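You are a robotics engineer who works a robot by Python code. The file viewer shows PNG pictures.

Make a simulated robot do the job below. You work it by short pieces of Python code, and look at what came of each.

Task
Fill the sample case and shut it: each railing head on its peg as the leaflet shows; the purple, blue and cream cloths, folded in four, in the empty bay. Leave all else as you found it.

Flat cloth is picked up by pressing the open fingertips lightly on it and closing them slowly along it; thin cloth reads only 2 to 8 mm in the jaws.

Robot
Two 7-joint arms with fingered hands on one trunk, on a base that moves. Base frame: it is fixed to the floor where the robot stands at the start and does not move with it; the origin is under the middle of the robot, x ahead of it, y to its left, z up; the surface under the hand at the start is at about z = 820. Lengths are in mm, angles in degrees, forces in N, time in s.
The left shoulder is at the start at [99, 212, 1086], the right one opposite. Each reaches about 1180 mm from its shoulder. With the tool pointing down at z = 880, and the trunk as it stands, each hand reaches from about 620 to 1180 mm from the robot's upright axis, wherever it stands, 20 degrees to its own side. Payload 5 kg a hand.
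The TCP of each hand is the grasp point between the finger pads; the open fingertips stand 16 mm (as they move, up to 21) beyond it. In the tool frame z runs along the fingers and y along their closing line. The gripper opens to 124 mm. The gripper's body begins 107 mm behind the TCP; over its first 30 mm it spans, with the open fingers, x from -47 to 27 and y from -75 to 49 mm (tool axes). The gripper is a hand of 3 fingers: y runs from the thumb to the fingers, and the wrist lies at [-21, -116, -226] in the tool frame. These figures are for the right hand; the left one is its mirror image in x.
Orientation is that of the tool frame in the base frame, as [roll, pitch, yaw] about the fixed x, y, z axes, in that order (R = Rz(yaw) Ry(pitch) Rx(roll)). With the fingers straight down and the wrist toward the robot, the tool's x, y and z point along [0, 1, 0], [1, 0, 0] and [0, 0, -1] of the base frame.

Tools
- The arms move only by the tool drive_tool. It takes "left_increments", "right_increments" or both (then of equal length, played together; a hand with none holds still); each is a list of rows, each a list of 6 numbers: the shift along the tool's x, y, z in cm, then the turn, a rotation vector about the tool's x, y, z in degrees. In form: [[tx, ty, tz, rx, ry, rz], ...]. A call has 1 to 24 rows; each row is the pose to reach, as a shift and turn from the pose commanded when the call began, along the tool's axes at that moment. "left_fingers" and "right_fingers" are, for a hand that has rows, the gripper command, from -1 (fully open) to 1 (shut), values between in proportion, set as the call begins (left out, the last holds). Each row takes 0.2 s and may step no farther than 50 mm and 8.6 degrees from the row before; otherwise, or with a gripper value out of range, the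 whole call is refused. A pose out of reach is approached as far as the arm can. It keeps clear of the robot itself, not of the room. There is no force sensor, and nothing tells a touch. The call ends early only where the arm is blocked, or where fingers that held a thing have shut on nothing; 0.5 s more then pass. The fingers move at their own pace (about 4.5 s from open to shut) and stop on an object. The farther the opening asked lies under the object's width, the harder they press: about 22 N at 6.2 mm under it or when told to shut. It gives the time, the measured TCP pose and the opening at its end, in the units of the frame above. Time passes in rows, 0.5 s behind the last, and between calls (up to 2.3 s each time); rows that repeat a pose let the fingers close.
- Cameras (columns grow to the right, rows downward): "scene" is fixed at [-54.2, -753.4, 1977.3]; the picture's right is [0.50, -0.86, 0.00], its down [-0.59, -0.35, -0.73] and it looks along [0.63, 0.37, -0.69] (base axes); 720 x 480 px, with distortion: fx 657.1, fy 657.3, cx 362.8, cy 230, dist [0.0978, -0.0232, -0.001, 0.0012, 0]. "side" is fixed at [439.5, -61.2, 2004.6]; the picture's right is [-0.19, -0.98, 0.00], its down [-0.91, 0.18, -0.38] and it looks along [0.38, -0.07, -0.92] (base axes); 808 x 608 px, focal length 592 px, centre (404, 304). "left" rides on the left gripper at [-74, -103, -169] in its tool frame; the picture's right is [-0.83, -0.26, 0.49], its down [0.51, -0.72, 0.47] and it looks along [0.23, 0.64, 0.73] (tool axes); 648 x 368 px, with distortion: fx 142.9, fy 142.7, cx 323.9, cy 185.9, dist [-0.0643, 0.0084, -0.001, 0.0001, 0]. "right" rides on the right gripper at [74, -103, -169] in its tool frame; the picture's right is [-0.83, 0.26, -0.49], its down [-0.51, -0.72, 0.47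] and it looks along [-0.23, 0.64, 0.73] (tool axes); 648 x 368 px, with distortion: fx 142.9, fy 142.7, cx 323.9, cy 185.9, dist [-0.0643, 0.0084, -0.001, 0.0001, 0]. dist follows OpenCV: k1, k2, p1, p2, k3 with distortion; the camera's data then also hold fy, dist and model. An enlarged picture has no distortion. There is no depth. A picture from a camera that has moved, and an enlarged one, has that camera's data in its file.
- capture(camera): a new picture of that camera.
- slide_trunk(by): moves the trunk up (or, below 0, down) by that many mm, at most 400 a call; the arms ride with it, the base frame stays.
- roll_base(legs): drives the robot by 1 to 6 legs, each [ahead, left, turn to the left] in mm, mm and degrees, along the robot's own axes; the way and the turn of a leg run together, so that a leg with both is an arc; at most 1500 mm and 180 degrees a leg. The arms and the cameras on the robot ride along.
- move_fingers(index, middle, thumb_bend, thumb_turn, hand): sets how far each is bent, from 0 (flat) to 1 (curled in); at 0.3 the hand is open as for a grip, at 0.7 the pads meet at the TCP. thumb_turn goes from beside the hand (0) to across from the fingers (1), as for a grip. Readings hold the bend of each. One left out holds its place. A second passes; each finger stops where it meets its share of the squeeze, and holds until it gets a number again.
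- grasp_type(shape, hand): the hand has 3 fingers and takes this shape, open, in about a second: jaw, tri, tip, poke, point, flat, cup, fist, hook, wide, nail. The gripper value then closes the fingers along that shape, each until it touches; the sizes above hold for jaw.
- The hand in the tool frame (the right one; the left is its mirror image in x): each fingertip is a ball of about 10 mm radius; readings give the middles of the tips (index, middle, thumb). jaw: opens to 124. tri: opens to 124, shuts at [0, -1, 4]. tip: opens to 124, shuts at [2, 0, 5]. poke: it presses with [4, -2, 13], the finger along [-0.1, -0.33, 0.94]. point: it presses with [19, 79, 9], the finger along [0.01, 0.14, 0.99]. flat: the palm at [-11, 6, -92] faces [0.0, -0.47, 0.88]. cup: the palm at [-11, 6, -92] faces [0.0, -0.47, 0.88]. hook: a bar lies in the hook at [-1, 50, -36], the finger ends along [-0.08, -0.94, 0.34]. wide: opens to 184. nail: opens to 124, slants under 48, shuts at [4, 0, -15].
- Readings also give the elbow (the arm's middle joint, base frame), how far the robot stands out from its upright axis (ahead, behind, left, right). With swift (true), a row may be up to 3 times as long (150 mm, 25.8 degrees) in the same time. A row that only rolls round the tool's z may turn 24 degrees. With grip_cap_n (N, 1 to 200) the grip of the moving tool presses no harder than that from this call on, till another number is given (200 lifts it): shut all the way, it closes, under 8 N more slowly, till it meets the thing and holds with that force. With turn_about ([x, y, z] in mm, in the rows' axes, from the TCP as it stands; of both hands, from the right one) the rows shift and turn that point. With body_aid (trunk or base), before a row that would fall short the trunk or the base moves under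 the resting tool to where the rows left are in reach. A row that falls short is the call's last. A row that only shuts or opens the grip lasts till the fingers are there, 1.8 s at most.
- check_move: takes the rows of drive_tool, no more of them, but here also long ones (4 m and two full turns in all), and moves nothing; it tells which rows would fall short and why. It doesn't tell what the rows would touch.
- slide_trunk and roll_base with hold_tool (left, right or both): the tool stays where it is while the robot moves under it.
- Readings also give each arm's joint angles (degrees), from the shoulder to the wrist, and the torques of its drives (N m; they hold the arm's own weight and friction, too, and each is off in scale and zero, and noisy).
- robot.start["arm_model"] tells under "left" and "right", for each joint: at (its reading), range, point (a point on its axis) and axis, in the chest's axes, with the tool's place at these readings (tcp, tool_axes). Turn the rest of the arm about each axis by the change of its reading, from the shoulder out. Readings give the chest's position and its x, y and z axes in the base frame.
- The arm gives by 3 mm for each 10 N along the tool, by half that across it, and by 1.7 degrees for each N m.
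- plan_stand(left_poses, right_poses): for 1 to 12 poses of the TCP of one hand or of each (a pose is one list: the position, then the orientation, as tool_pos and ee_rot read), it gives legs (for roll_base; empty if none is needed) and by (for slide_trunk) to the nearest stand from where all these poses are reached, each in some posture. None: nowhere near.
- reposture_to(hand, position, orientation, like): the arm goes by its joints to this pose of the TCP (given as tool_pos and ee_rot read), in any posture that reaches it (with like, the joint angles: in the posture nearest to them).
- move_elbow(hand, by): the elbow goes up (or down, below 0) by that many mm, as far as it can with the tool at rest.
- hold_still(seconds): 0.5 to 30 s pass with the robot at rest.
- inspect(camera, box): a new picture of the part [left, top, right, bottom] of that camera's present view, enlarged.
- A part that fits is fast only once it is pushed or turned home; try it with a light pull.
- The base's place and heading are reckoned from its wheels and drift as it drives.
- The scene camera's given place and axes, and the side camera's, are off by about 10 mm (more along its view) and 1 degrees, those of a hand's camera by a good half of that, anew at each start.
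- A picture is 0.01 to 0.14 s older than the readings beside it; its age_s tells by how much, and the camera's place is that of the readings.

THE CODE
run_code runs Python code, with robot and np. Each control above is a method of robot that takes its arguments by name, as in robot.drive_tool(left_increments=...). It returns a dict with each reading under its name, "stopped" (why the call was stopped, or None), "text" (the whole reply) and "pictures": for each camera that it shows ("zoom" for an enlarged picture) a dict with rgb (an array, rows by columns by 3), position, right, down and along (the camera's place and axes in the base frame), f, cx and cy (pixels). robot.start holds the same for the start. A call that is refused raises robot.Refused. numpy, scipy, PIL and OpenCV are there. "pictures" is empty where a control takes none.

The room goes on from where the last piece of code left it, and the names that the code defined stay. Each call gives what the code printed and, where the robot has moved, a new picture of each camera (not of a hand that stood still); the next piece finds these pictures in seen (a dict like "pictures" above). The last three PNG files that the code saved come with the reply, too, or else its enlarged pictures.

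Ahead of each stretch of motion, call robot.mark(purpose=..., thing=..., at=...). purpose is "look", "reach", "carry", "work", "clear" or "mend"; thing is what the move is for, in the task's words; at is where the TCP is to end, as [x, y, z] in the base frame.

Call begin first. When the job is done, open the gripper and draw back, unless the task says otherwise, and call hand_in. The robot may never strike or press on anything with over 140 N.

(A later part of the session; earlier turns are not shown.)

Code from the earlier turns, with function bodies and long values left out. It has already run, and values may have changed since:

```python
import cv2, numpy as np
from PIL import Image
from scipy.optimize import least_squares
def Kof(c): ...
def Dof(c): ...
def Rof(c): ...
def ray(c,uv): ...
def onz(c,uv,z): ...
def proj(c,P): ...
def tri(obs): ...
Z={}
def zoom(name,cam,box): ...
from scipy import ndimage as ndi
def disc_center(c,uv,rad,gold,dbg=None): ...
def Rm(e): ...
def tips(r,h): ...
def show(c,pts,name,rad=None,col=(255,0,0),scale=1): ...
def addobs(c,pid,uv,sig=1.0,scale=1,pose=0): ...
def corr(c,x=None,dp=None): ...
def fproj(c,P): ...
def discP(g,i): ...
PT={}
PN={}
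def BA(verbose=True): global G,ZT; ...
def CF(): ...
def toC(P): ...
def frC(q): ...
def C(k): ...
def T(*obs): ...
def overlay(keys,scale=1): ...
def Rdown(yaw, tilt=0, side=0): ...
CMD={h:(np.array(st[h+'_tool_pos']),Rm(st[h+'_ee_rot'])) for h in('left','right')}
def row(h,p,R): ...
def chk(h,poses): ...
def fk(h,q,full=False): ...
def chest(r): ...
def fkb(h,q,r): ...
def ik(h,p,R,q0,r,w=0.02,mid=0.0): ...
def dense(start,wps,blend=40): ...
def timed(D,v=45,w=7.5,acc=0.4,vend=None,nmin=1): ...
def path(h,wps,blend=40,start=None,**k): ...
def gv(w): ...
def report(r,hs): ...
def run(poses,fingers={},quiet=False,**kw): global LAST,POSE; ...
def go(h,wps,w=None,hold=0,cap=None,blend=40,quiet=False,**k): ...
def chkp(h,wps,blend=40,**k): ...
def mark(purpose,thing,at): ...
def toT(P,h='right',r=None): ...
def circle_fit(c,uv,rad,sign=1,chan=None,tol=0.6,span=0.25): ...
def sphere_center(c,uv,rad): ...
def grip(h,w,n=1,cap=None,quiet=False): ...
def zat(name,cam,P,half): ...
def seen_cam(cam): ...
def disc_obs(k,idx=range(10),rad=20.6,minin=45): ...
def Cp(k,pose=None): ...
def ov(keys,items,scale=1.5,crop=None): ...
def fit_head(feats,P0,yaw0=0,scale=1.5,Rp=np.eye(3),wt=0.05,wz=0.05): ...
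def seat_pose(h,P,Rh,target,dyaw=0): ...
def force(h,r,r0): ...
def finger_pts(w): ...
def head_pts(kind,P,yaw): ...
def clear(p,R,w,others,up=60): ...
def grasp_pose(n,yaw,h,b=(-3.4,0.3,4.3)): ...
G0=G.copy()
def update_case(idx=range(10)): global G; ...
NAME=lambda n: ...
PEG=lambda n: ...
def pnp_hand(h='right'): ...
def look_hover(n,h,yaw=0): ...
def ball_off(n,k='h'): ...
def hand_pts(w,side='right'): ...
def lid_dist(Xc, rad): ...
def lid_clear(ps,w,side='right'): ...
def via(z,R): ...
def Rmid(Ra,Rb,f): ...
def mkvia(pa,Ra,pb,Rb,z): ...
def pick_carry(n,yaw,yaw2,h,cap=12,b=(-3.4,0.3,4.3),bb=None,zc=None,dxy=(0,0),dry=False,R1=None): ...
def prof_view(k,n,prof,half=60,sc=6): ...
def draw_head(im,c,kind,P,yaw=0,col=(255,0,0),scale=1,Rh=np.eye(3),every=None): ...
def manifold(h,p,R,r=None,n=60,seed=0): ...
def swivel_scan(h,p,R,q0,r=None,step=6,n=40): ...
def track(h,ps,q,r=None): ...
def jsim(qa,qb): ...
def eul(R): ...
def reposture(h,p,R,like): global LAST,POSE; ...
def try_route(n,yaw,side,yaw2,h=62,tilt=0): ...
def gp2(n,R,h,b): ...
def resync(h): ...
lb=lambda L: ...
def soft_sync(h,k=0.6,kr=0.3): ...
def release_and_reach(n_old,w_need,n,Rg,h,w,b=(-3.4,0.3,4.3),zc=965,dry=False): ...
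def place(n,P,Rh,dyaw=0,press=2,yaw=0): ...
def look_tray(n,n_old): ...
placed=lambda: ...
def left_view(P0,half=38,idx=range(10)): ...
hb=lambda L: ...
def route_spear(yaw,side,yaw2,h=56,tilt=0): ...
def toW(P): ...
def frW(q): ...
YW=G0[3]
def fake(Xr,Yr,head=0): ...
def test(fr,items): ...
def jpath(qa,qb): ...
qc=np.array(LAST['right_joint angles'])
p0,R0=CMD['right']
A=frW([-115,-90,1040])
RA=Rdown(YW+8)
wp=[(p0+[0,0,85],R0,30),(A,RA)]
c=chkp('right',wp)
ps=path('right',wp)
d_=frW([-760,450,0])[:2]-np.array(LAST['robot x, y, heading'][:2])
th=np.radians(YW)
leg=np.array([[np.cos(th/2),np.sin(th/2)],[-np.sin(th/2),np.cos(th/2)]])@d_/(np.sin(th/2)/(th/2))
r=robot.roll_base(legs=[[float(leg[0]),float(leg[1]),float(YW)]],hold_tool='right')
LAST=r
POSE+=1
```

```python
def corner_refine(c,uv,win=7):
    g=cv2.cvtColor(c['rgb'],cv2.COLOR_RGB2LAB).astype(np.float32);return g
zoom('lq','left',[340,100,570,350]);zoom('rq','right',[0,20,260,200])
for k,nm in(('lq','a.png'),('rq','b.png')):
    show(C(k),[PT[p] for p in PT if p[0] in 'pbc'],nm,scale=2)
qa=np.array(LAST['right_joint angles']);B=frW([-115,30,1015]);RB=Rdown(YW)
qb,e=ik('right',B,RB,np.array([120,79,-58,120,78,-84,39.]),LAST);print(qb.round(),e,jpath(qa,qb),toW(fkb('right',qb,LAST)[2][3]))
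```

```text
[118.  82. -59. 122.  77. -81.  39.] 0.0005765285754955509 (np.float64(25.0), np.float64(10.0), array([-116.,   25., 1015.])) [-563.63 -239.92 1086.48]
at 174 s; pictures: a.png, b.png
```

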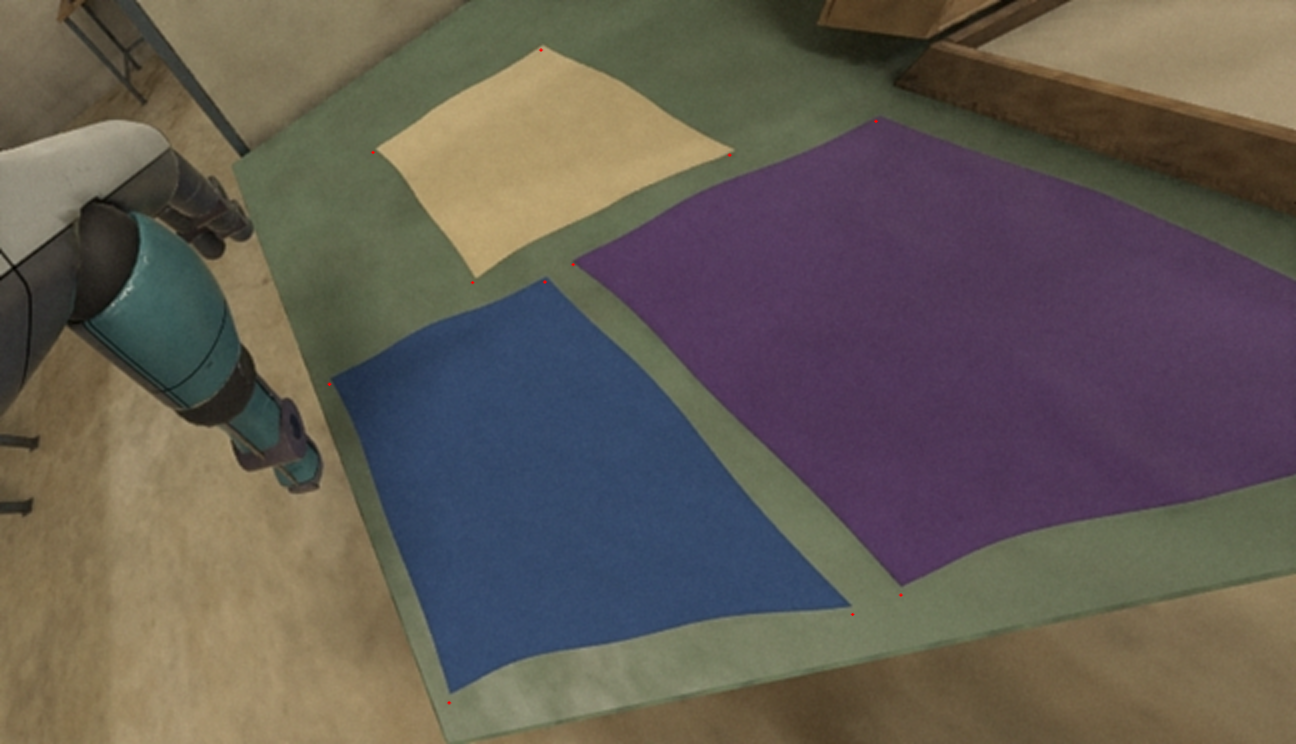

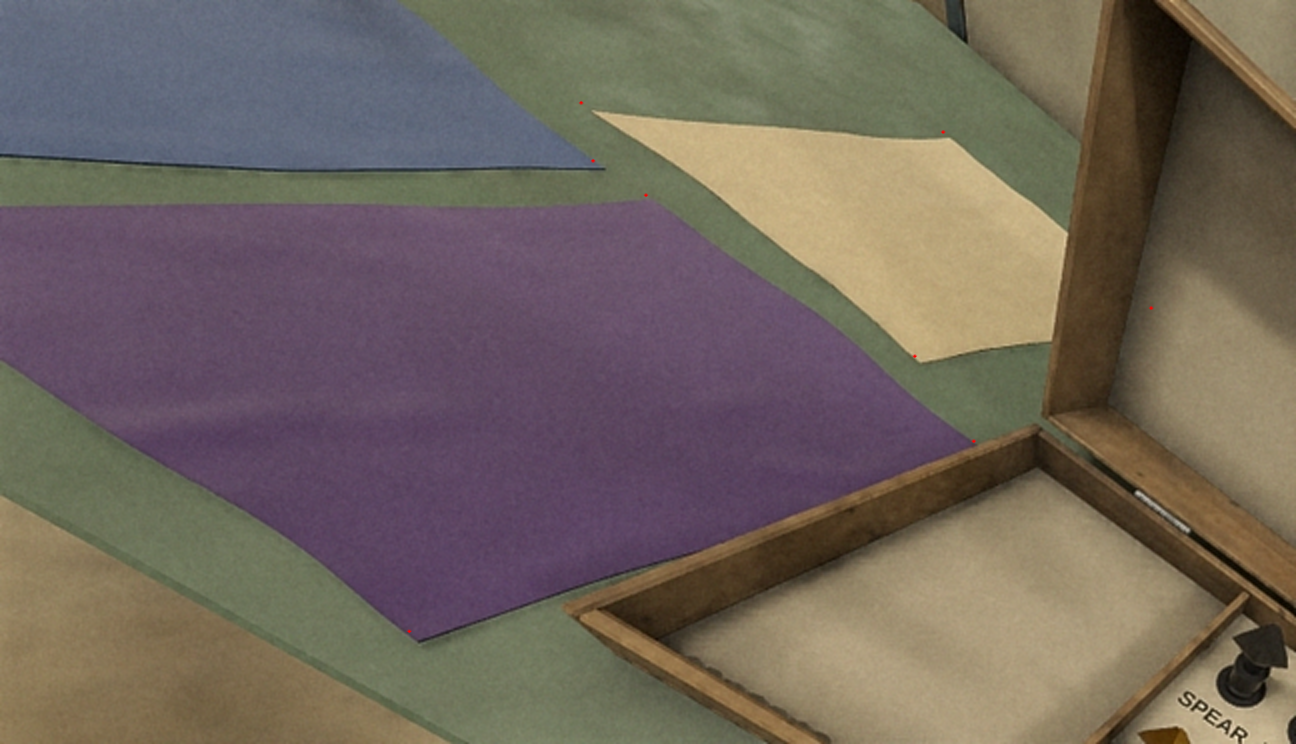

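```python
def hand_off(k,obs,scale=2,prior=(6,6,2,.25,.25,.4)):
    def f(x):
        c=corr(Z[k],None,x);return np.r_[np.concatenate([(proj(c,PT[p] if isinstance(p,str) else p)-np.array(uv)/scale)/0.8 for p,uv in obs]),x/np.array(prior)]
    s=least_squares(f,np.zeros(6));print(k,s.x,'rms px',np.sqrt(np.mean(s.fun[:-6]**2)).round(2));return s.x
xl=hand_off('lq',[('cBR',(543,44)),('cBL',(376,149)),('cFR',(735,150)),('cFL',(477,278)),('pBR',(879,116)),('pBL',(575,261)),('pFL',(902,586)),('bBR',(547,277)),('bBL',(331,379)),('bFR',(851,605)),('bFL',(450,693))])
xr=hand_off('rq',[('bBR',(605,169)),('pBL',(654,201)),('pFR',(419,641)),('cFL',(592,111)),('cFR',(920,363)),('cBL',(950,138))])
mark('reach','purple cloth',frW([-88,330,835]))
r=reposture('right',B,RB,qb);resync('right')
```

```text
lq [-2.22  4.1   0.16  0.12  0.12  0.25] rms px 0.62
rq [3.7  4.04 0.53 0.05 0.03 0.25] rms px 0.59
t 181.6 stopped None
  right [ 673.7   78.8 1014.8] err [-0.25 -0.65 -0.2 ] [ 0.12  0.08 -0.01] w 54.0 q [111.7, 81.3, -52.9, 122.0, 76.9, -81.8, 39.0] tips [[9.2, 37.1, 5.8], [-15.5, 38.4, 4.9], [-0.1, -39.4, 3.8]]
at 182 s; pictures: scene, right, side
```

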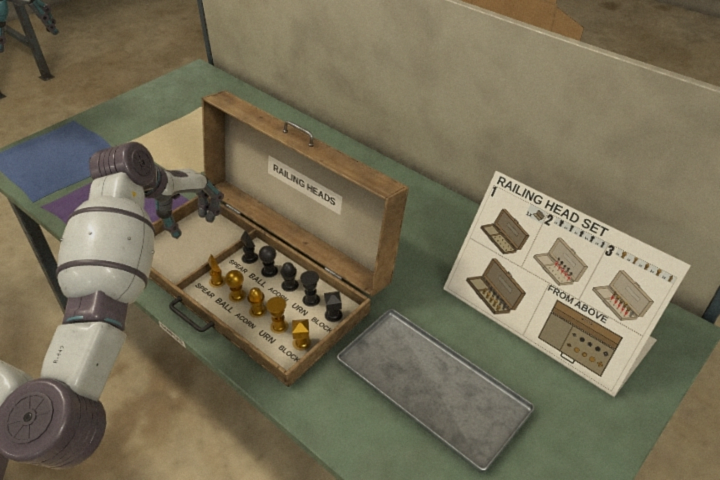

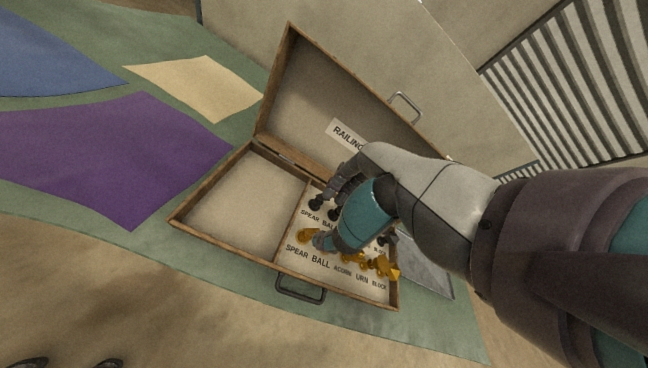

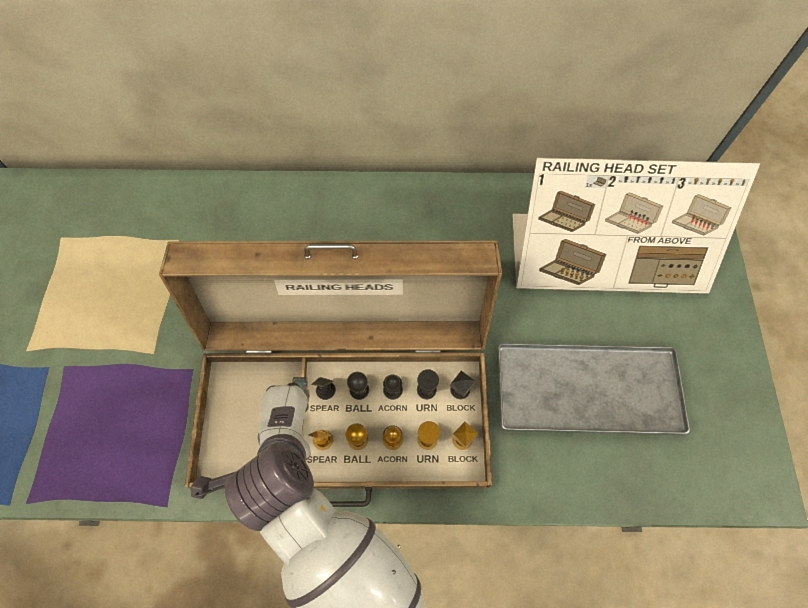

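```python
def ortho(c,X=(-270,120),Y=(30,640),z=821,res=0.5,grid=True):
    xs=np.arange(X[1],X[0],-res);ys=np.arange(Y[1],Y[0],-res);XX,YY=np.meshgrid(xs,ys,indexing='ij')
    a=np.radians(G0[3]);P=np.stack([G0[0]+XX*np.cos(a)-YY*np.sin(a),G0[1]+XX*np.sin(a)+YY*np.cos(a),z+0*XX],-1).reshape(-1,3)
    q=(P-c['position'])@Rof(c).T;bad=q[:,2]<1;q[bad,2]=1
    u=(c['f']*q[:,0]/q[:,2]+c['cx']-.5);v=(c['f']*q[:,1]/q[:,2]+c['cy']-.5);u[bad]=-10
    im=cv2.remap(c['rgb'],u.reshape(XX.shape).astype(np.float32),v.reshape(XX.shape).astype(np.float32),cv2.INTER_CUBIC)
    raw=im.copy()
    if grid:
        im=(255*(im/255.)**0.75).astype(np.uint8)
        for x in range(int(np.ceil(X[0]/50))*50,int(X[1]),50):
            j=int((X[1]-x)/res);im[j,::6]=(255,255,255);cv2.putText(im,str(x),(2,j-2),0,0.45,(255,255,0),1)
        for y in range(int(np.ceil(Y[0]/50))*50,int(Y[1]),50):
            j=int((Y[1]-y)/res)
            if j<im.shape[1]: im[::6,j]=(255,255,255);cv2.putText(im,str(y),(j+2,12),0,0.45,(255,255,0),1)
    return im,raw,xs,ys
def zbox(name,cam,pts,pad=6):
    c=dict(seen_cam(cam));c['cam']=cam;uv=proj(corr(c),np.array(pts));Wd,Ht={'side':(808,608),'scene':(720,480)}.get(cam,(648,368))
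    lo=np.maximum(uv.min(0)-pad,0);hi=np.minimum(uv.max(0)+pad,[Wd,Ht]);return zoom(name,cam,[int(lo[0]),int(lo[1]),int(hi[0]),int(hi[1])])
def rect(X,Y,z=820): return [frW([x,y,z]) for x in np.linspace(*X,3) for y in np.linspace(*Y,3)]
def outline(c,X,Y,seed,thr=14,z=820.5):
    im,raw,xs,ys=ortho(c,X,Y,z);lab=cv2.GaussianBlur(cv2.cvtColor(raw,cv2.COLOR_RGB2LAB).astype(np.float32),(0,0),1.5)
    i,j=np.argmin(abs(xs-seed[0])),np.argmin(abs(ys-seed[1]));ref=lab[i-10:i+10,j-10:j+10].mean((0,1))
    m=np.linalg.norm((lab-ref)[...,1:],axis=2)<thr;L,_=ndi.label(ndi.binary_opening(m,iterations=2));m=ndi.binary_fill_holes(L==L[i,j])
    return m,xs,ys,im
def edges(m,xs,ys,n=7):
    js=np.where(m.any(0))[0];is_=np.where(m.any(1))[0]
    for j in np.linspace(js[0]+24,js[-1]-24,n).astype(int):
        k=np.where(m[:,j])[0];print('  Y %.0f: X %.1f..%.1f mid %.1f'%(ys[j],xs[k[-1]],xs[k[0]],(xs[k[0]]+xs[k[-1]])/2))
    for i in np.linspace(is_[0]+24,is_[-1]-24,5).astype(int):
        k=np.where(m[i])[0];print('  X %.0f: Y %.1f..%.1f mid %.1f'%(xs[i],ys[k[-1]],ys[k[0]],(ys[k[0]]+ys[k[-1]])/2))
zbox('o','side',rect((-250,70),(270,590)));m,xs,ys,im=outline(C('o'),(-260,80),(250,600),(-90,430));edges(m,xs,ys);Image.fromarray(im).save('a.png')
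zbox('o2','side',rect((60,380),(350,670)));m,xs,ys,im=outline(C('o2'),(50,390),(340,680),(210,520));edges(m,xs,ys);Image.fromarray(im).save('b.png')
m,xs,ys,im=outline(corr(Z['lq'],None,xl),(-260,80),(560,900),(-90,730));edges(m,xs,ys);Image.fromarray(im).save('c.png')
```

```text
Y 554: X -222.0..50.0 mid -86.0
  Y 512: X -215.5..50.5 mid -82.5
  Y 468: X -215.5..53.5 mid -81.0
  Y 426: X -217.5..56.0 mid -80.8
  Y 383: X -217.5..51.5 mid -83.0
  Y 340: X -220.5..46.0 mid -87.2
  Y 297: X -226.5..46.0 mid -90.2
  X 44: Y 287.5..558.0 mid 422.8
  X -20: Y 287.0..554.0 mid 420.5
  X -85: Y 285.0..559.0 mid 422.0
  X -150: Y 292.5..560.5 mid 426.5
  X -214: Y 295.5..565.0 mid 430.2
Traceback (most recent call last):
  File "code87", line 33, in <module>
    zbox('o2','side',rect((60,380),(350,670)));m,xs,ys,im=outline(C('o2'),(50,390),(340,680),(210,520));edges(m,xs,ys);Image.fromarray(im).save('b.png')
                                                          ~~~~~~~^^^^^^^^^^^^^^^^^^^^^^^^^^^^^^^^^^^^^^
  File "code87", line 22, in outline
    im,raw,xs,ys=ortho(c,X,Y,z);lab=cv2.GaussianBlur(cv2.cvtColor(raw,cv2.COLOR_RGB2LAB).astype(np.float32),(0,0),1.5)
                 ~~~~~^^^^^^^^^
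  File "code87", line 12, in ortho
    j=int((X[1]-x)/res);im[j,::6]=(255,255,255);cv2.putText(im,str(x),(2,j-2),0,0.45,(255,255,0),1)
                        ~~^^^^^^^
IndexError: index 680 is out of bounds for axis 0 with size 680
at 182 s; pictures: a.png
```

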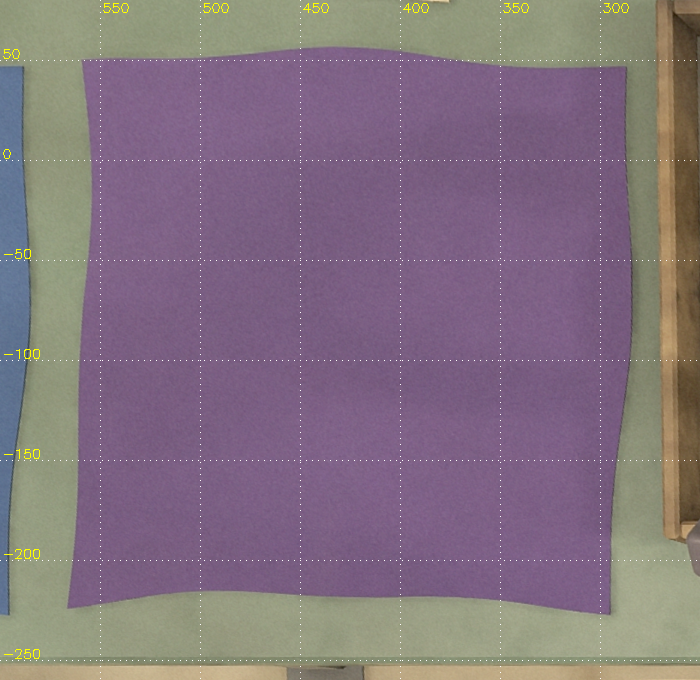

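```python
import inspect as _i
def ortho(c,X=(-270,120),Y=(30,640),z=821,res=0.5,grid=True):
    xs=np.arange(X[1],X[0],-res);ys=np.arange(Y[1],Y[0],-res);XX,YY=np.meshgrid(xs,ys,indexing='ij')
    a=np.radians(G0[3]);P=np.stack([G0[0]+XX*np.cos(a)-YY*np.sin(a),G0[1]+XX*np.sin(a)+YY*np.cos(a),z+0*XX],-1).reshape(-1,3)
    q=(P-c['position'])@Rof(c).T;bad=q[:,2]<1;q[bad,2]=1
    u=(c['f']*q[:,0]/q[:,2]+c['cx']-.5);v=(c['f']*q[:,1]/q[:,2]+c['cy']-.5);u[bad]=-10
    im=cv2.remap(c['rgb'],u.reshape(XX.shape).astype(np.float32),v.reshape(XX.shape).astype(np.float32),cv2.INTER_CUBIC);raw=im.copy()
    if grid:
        im=(255*(im/255.)**0.75).astype(np.uint8)
        for x in range(int(np.ceil(X[0]/50))*50,int(X[1]),50):
            j=int((X[1]-x)/res)
            if j<im.shape[0]: im[j,::6]=(255,255,255);cv2.putText(im,str(x),(2,j-2),0,0.45,(255,255,0),1)
        for y in range(int(np.ceil(Y[0]/50))*50,int(Y[1]),50):
            j=int((Y[1]-y)/res)
            if j<im.shape[1]: im[::6,j]=(255,255,255);cv2.putText(im,str(y),(j+2,12),0,0.45,(255,255,0),1)
    return im,raw,xs,ys
OFF={'right':np.array([1.5,4.0,0.3]),'left':np.array([-2.2,4.1,0.2])}
BX={'right':-3.5,'left':3.5}
def pose(h,X,Y,z,yaw=0,tilt=0,side=0):
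    """pinch centre (true, table frame) X,Y and TCP height z -> told pose"""
    R=Rdown(YW+yaw,tilt,side);return frW([X,Y,z])-R@[BX[h],0,0]-OFF[h],R
def path2(W,blend=40,start=None,**k):
    D={h:dense((start or CMD)[h],w,blend) for h,w in W.items()};n=max(len(timed(D[h],**k)) for h in W)
    return {h:timed(D[h],nmin=n,**k) for h in W}
def chk2(P):
    n=max(len(v) for v in P.values());step=max(1,int(np.ceil(n/24)))
    r=robot.check_move(**{h+'_increments':[[float(x) for x in row(h,p,R)] for p,R in (list(v)+[v[-1]]*(n-len(v)))[::-1][::step][::-1]] for h,v in P.items()})
    print(n,'rows:',' | '.join(l for l in r['text'].split('\n') if 'fingertips at' not in l));return 'every row' in r['text']
def cat(*Ps): return {h:sum((P[h] for P in Ps),[]) for h in Ps[0]}
def last(P): return {h:v[-1] for h,v in P.items()}
m,xs,ys,im=outline(corr(Z['o2']),(50,390),(340,680),(210,520));edges(m,xs,ys)
m,xs,ys,im=outline(corr(Z['lq'],None,xl),(-260,80),(560,900),(-90,730));edges(m,xs,ys)
PP={'right':(-88.5,316),'left':(-84,528)}
W={'right':[(*pose('right',-95,300,985),50),pose('right',*PP['right'],852)],'left':[(*pose('left',-80,535,960),60),pose('left',*PP['left'],852)]}
P2=path2(W);assert chk2(P2)
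mark('reach','purple cloth',pose('right',*PP['right'],835)[0])
r=run(P2,{'left':gv(58),'right':gv(58)});soft_sync('left');soft_sync('right')
print(toW(r['left_elbow']),toW(r['right_elbow']))
zbox('s','side',rect((-200,40),(270,600),850));zbox('hr','right',rect((-230,60),(280,480)));zbox('hl','left',rect((-230,60),(380,600)))
for h in('left','right'): PN[h,POSE]=np.r_[OFF[h],0,0,0.25]
show(C('s'),np.vstack([tips(r,h)+OFF[h] for h in('left','right')]),'a.png',10,scale=1.3)
show(Cp('hr'),[PT[p] for p in PT if p[0] in 'pbc'],'b.png',scale=1.6);show(Cp('hl'),[PT[p] for p in PT if p[0] in 'pbc'],'c.png',scale=1.6)
```

```text
Y 636: X 83.5..358.0 mid 220.8
  Y 588: X 90.0..358.5 mid 224.2
  Y 542: X 89.0..363.0 mid 226.0
  Y 494: X 87.0..363.0 mid 225.0
  Y 447: X 87.0..356.5 mid 221.8
  Y 400: X 81.5..353.5 mid 217.5
  Y 352: X 199.0..351.0 mid 275.0
  X 352: Y 367.0..640.0 mid 503.5
  X 287: Y 340.5..635.5 mid 488.0
  X 222: Y 340.5..640.5 mid 490.5
  X 156: Y 372.0..642.5 mid 507.2
  X 91: Y 375.0..647.0 mid 511.0
  Y 854: X -221.0..48.0 mid -86.5
  Y 812: X -215.0..49.0 mid -83.0
  Y 769: X -215.0..53.0 mid -81.0
  Y 726: X -217.5..55.0 mid -81.2
  Y 684: X -217.0..51.0 mid -83.0
  Y 641: X -220.0..45.5 mid -87.2
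  Y 598: X -225.5..46.0 mid -89.8
  X 44: Y 590.0..857.0 mid 723.5
  X -20: Y 588.5..854.0 mid 721.2
  X -85: Y 587.0..859.0 mid 723.0
  X -150: Y 594.5..861.0 mid 727.8
  X -214: Y 597.0..865.5 mid 731.2
12 rows: every row is in reach
t 184.5 stopped None
  right [757.4 353.9 851.3] err [ 0.35  0.32 -0.4 ] [-0.18  0.14 -0.11] w 56.6 q [108.1, 49.9, -70.1, 129.0, 48.8, -91.4, 71.9] tips [[9.0, 38.1, 4.9], [-15.0, 38.6, 5.1], [0.3, -40.2, 4.1]]
  left [806.7 554.3 851. ] err [ 0.01  0.98 -0.8 ] [ 0.16 -0.24 -0.11] w 58.2 q [103.9, 43.1, -65.5, 127.2, 45.2, -97.2, 71.8] tips [[-8.1, 38.0, 4.2], [15.0, 38.7, 5.2], [0.1, -40.5, 2.3]]
[-308.25  954.47  955.  ] [-342.84 -116.76  991.1 ]
at 184 s; pictures: scene, right, left, side, a.png, b.png, c.png
```

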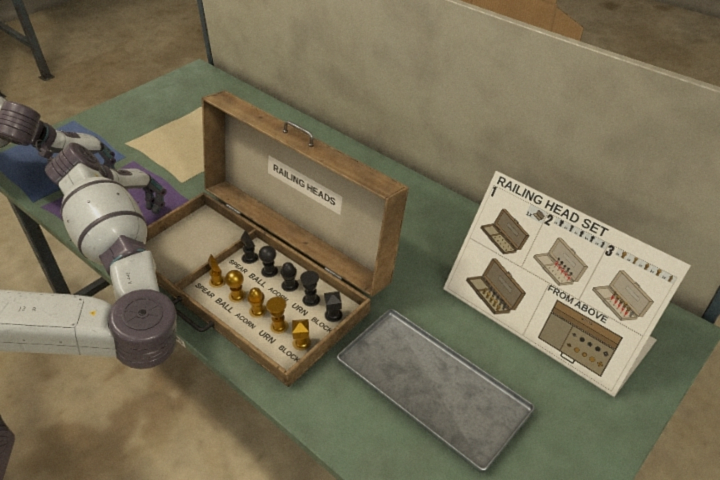

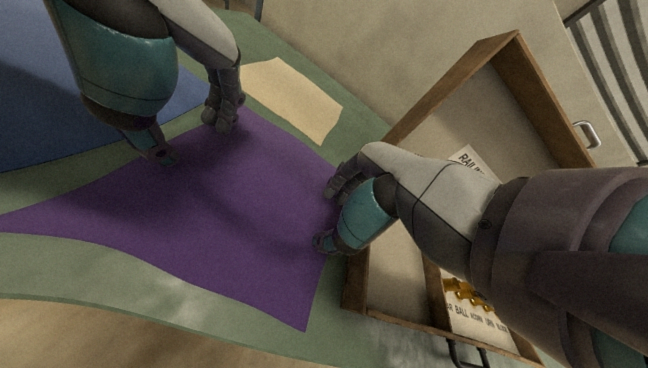

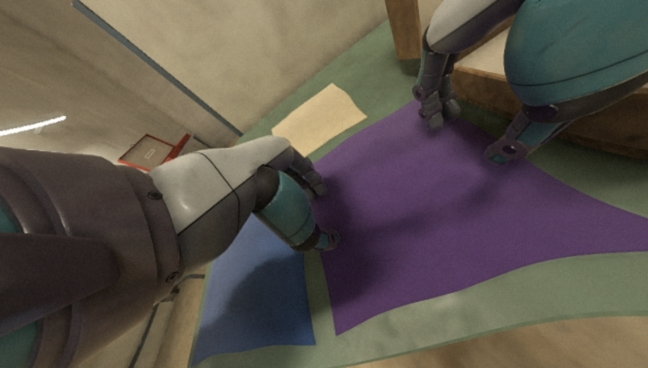

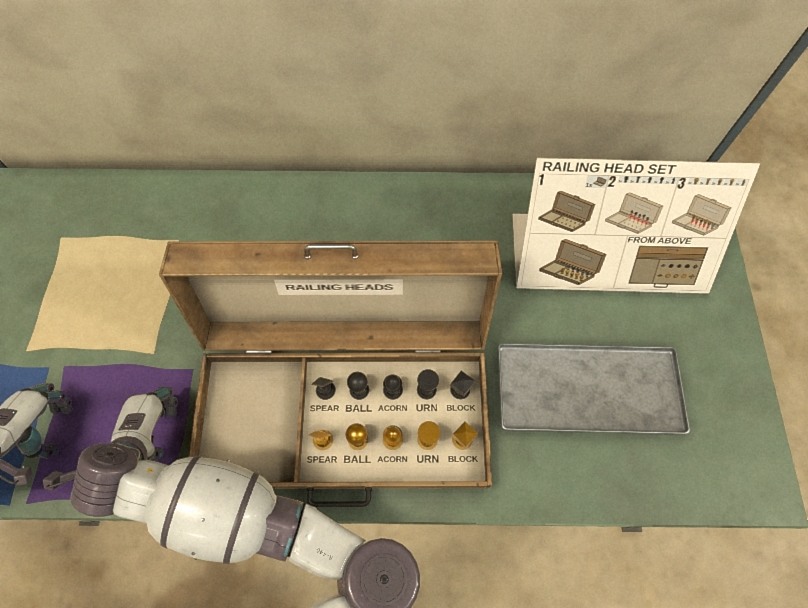

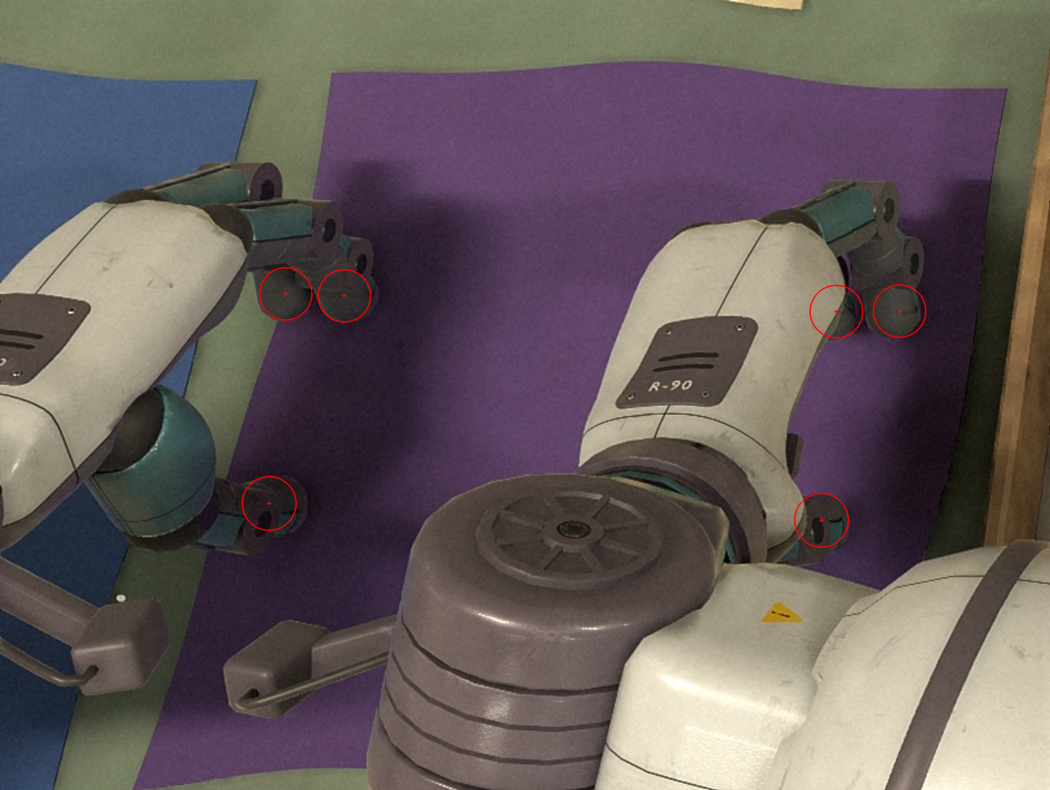

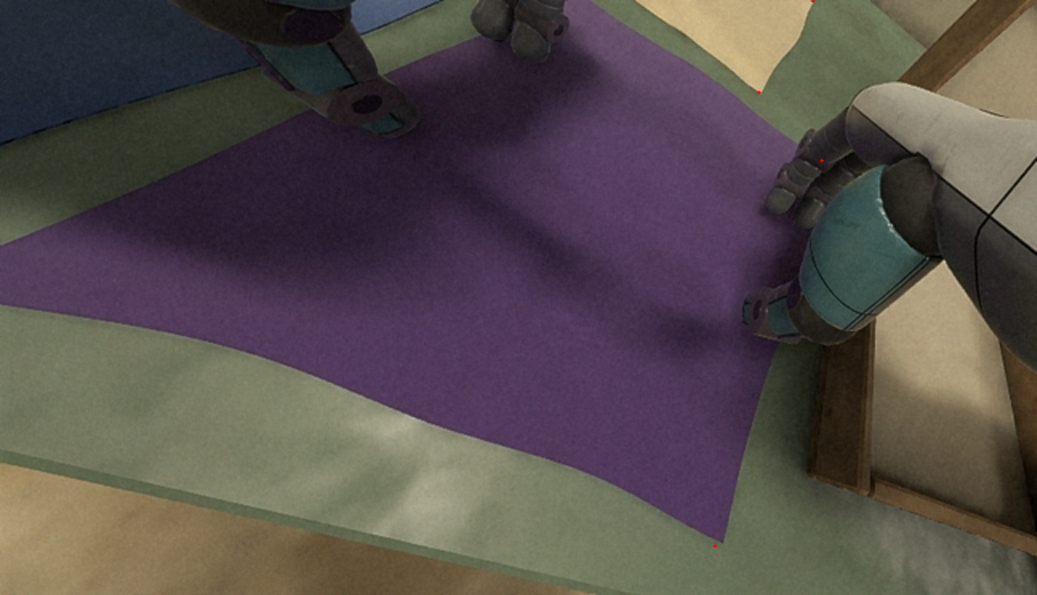

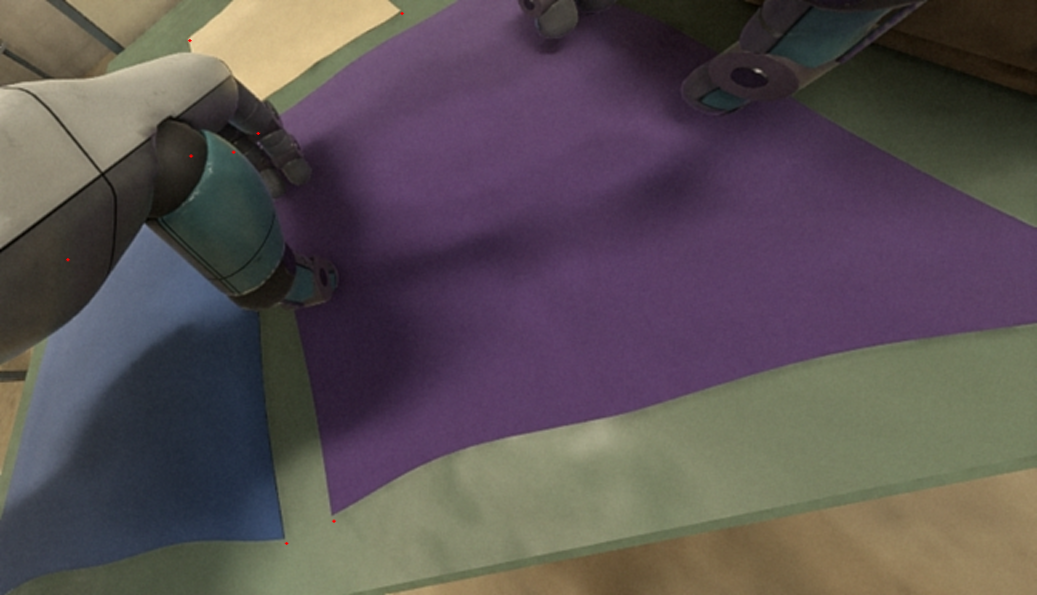

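```python
r0=LAST
P2=path2({h:[pose(h,*PP[h],831.5)] for h in PP},v=8,acc=0.7)
r=run(cat(P2,{h:[v[-1]] for h,v in P2.items()}))
for h in PP: print(h,force(h,r,r0))
zat('hr','right',frW([*PP['right'],825]),45);zat('hl','left',frW([*PP['left'],825]),45)
def pair(a,b,name='a.png',g=0.6): Image.fromarray((255*(np.hstack([Z[a]['rgb'],Z[b]['rgb']])/255.)**g).astype(np.uint8)).save(name)
pair('hl','hr')
```

```text
t 186.0 stopped None
  right [756.5 354.7 835.6] err [-0.55  1.12  4.4 ] [-0.06  0.22 -0.11] w 57.5 q [106.5, 50.0, -70.6, 128.8, 47.1, -90.5, 72.0] tips [[7.8, 38.5, 5.0], [-15.0, 38.6, 5.1], [-0.4, -39.1, 3.6]]
  left [806.4 553.9 838. ] err [-0.29  0.58  6.7 ] [-0.18 -0.37 -0.01] w 58.8 q [102.5, 43.3, -65.9, 127.1, 43.5, -96.1, 72.0] tips [[-8.5, 38.4, 4.6], [15.6, 39.2, 3.7], [0.1, -40.5, 2.3]]
right [1.22 0.34 8.07]
left [ 0.8  -0.07 13.49]
at 186 s; pictures: scene, right, left, side, a.png
```

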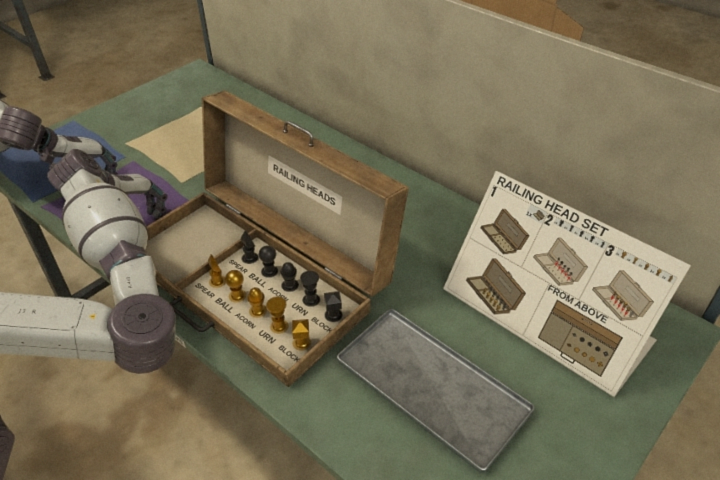

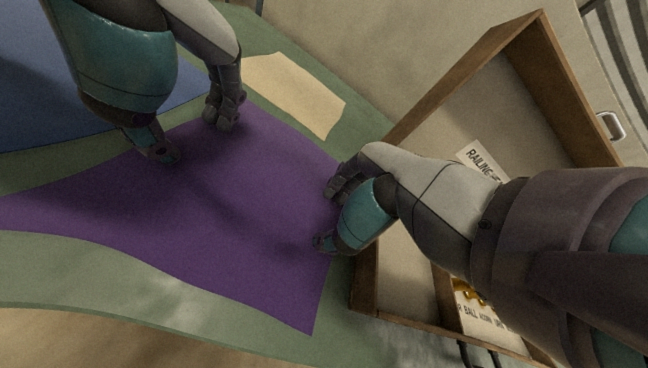

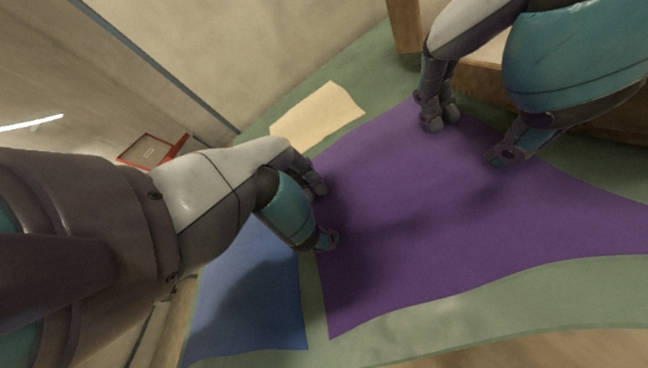

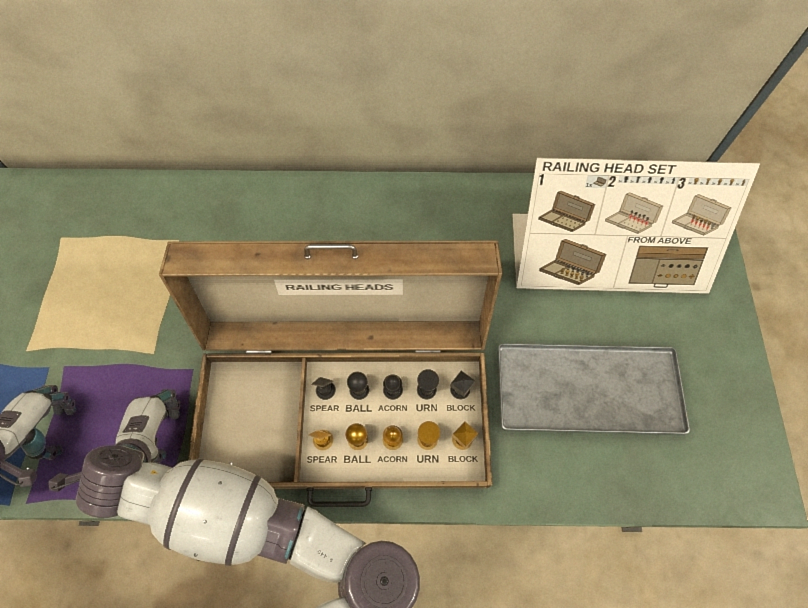

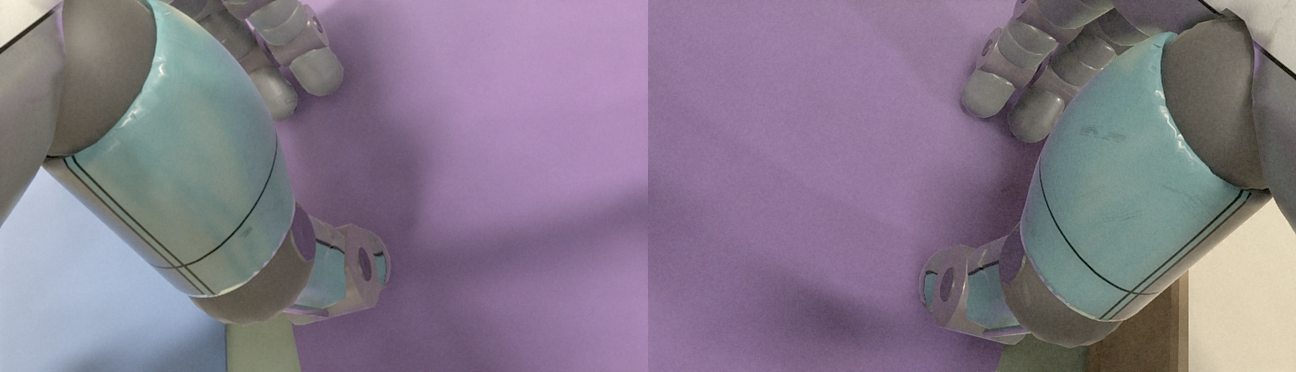

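```python
from PIL import Image
a=robot.capture(camera='scene')['pictures']['scene']['rgb'];b=robot.capture(camera='side')['pictures']['side']['rgb']
Image.fromarray(a).resize((1440,960)).save('a.png');Image.fromarray(b).resize((1212,912)).save('b.png')
l=robot.capture(camera='left')['pictures']['left']['rgb'];r_=robot.capture(camera='right')['pictures']['right']['rgb']
Image.fromarray(np.vstack([l,r_])).resize((972,1104)).save('c.png')
```

```text
at 186 s; pictures: a.png, b.png, c.png
```

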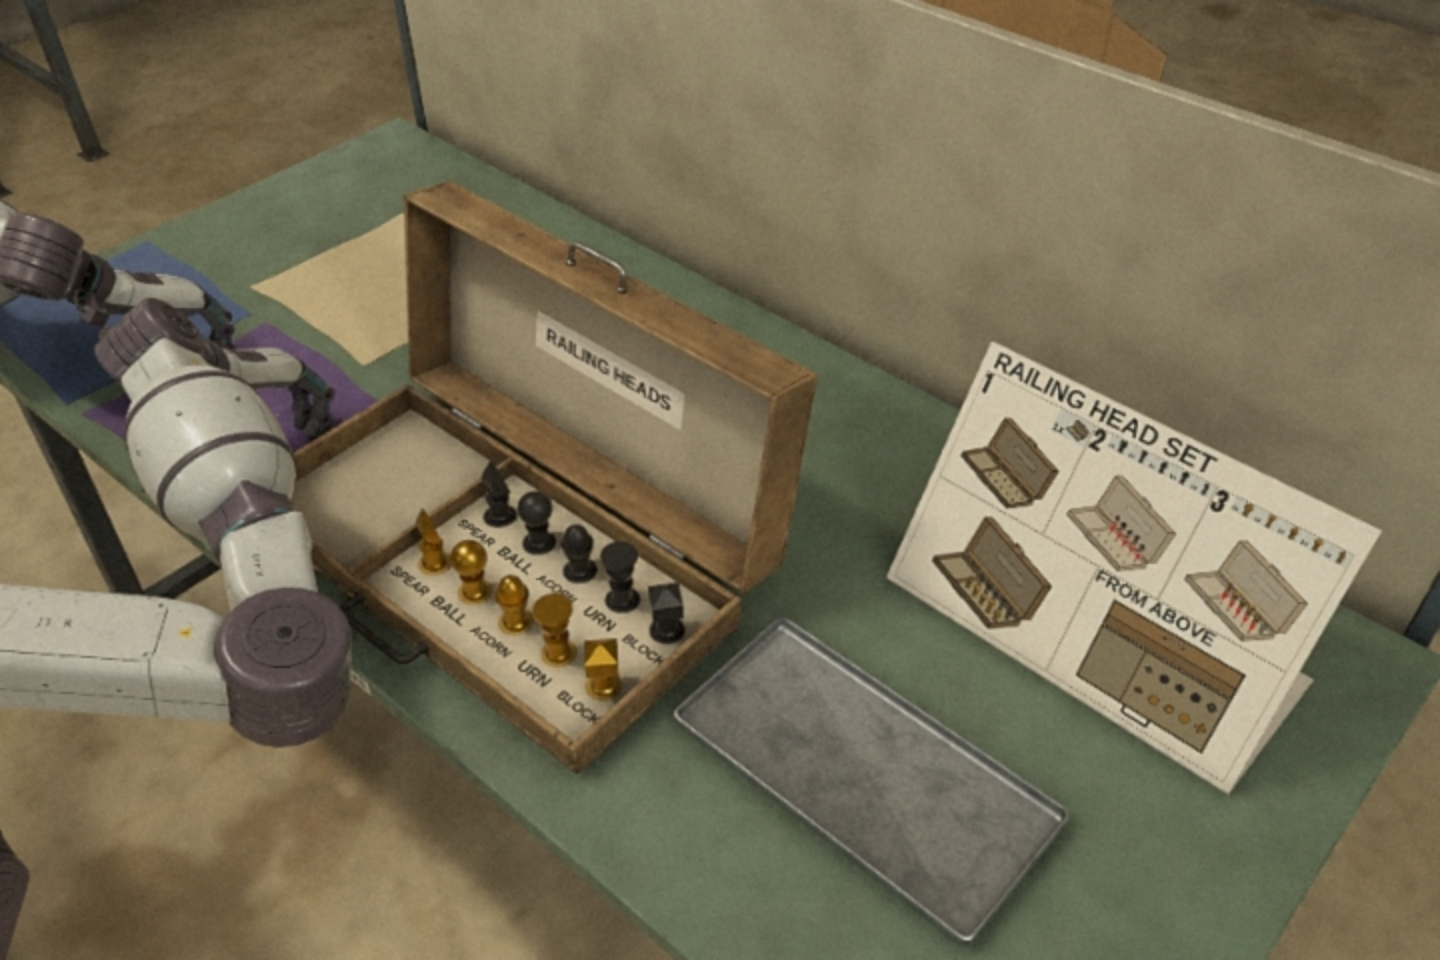

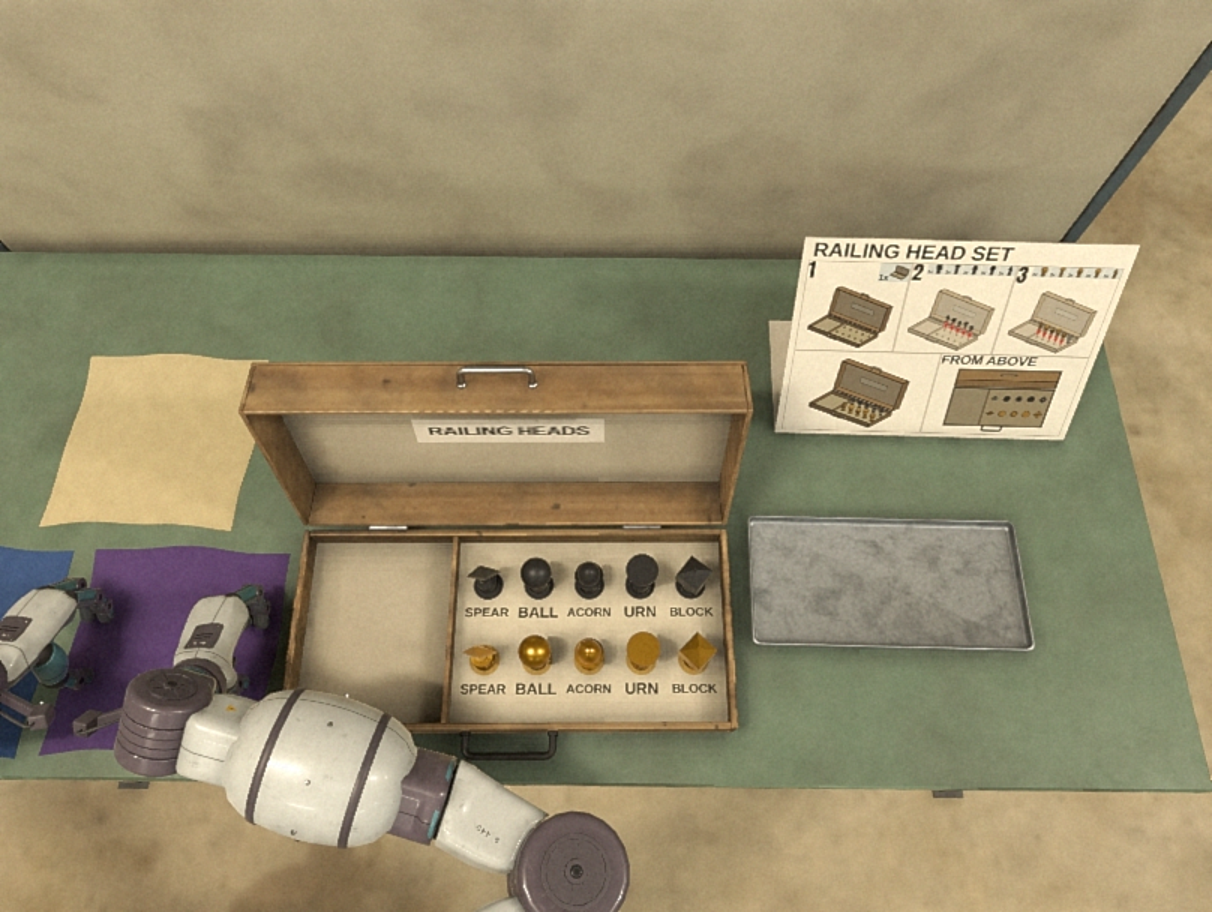

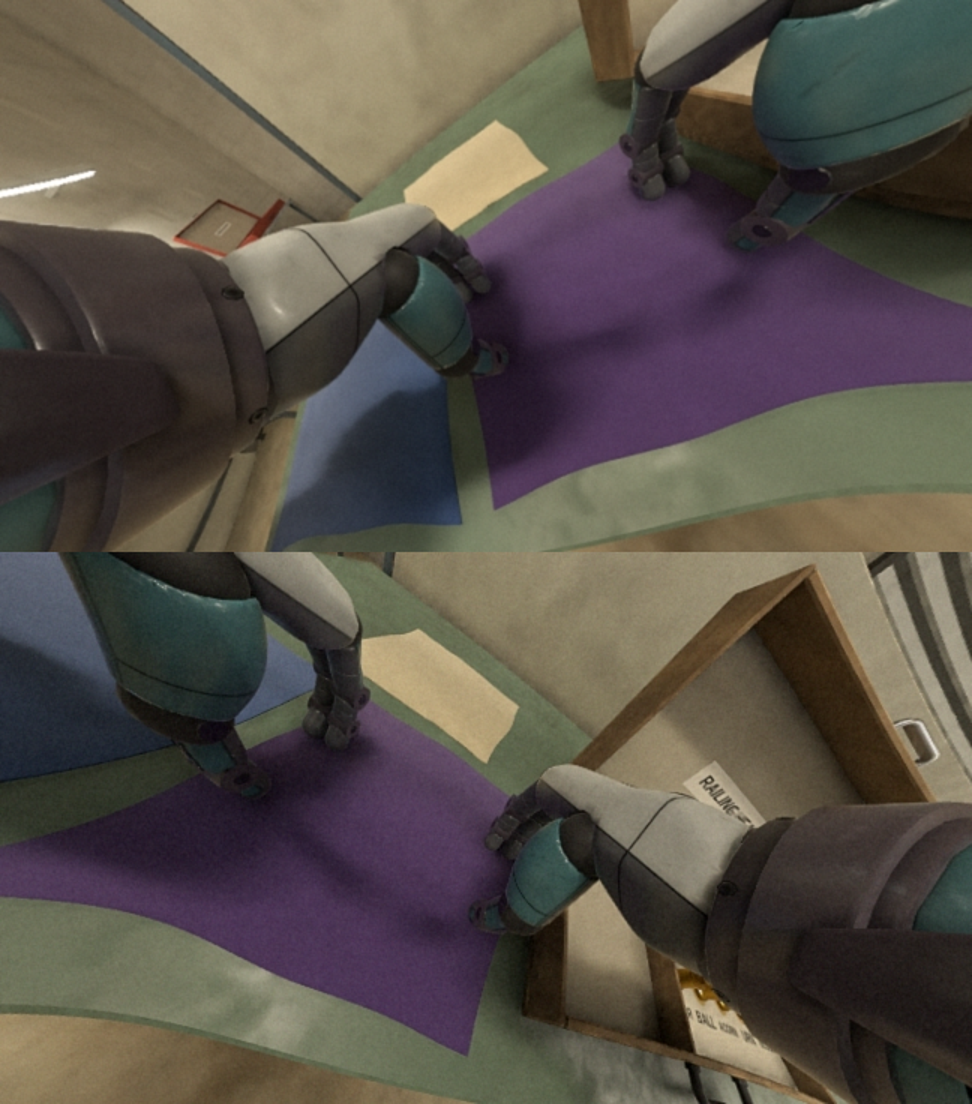

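```python
print(PP)
tg={'right':pose('right',*PP['right'],832.0,0,1.2),'left':pose('left',*PP['left'],834.0,0,1.2)}
mark('reach','purple cloth',tg['right'][0])
r=run({h:[tg[h]]*12 for h in tg},{'left':1.0,'right':1.0},grip_cap_n=200)
zat('l','left',frW([-84,528,830]),60);zat('r','right',frW([-88,316,830]),60);pair('l','r')
```

```text
{'right': (-88.5, 316), 'left': (-84, 528)}
t 188.9 stopped None
  right [756.1 355.  836.4] err [-0.95  1.42  4.7 ] [-0.08  0.12 -0.11] w 0.0 q [106.3, 50.2, -70.7, 129.6, 45.6, -90.3, 72.5] tips [[7.7, 1.5, 5.4], [-15.2, 4.7, 4.3], [0.9, -14.2, 4.4]]
  left [805.2 553.  839.2] err [-1.49 -0.32  5.4 ] [-0.25  0.26 -0.01] w 0.0 q [102.4, 43.3, -65.9, 127.6, 43.0, -96.1, 72.3] tips [[-7.6, 1.6, 4.0], [15.7, 2.4, 5.2], [0.1, -13.1, 3.7]]
at 189 s; pictures: scene, right, left, side, a.png
```

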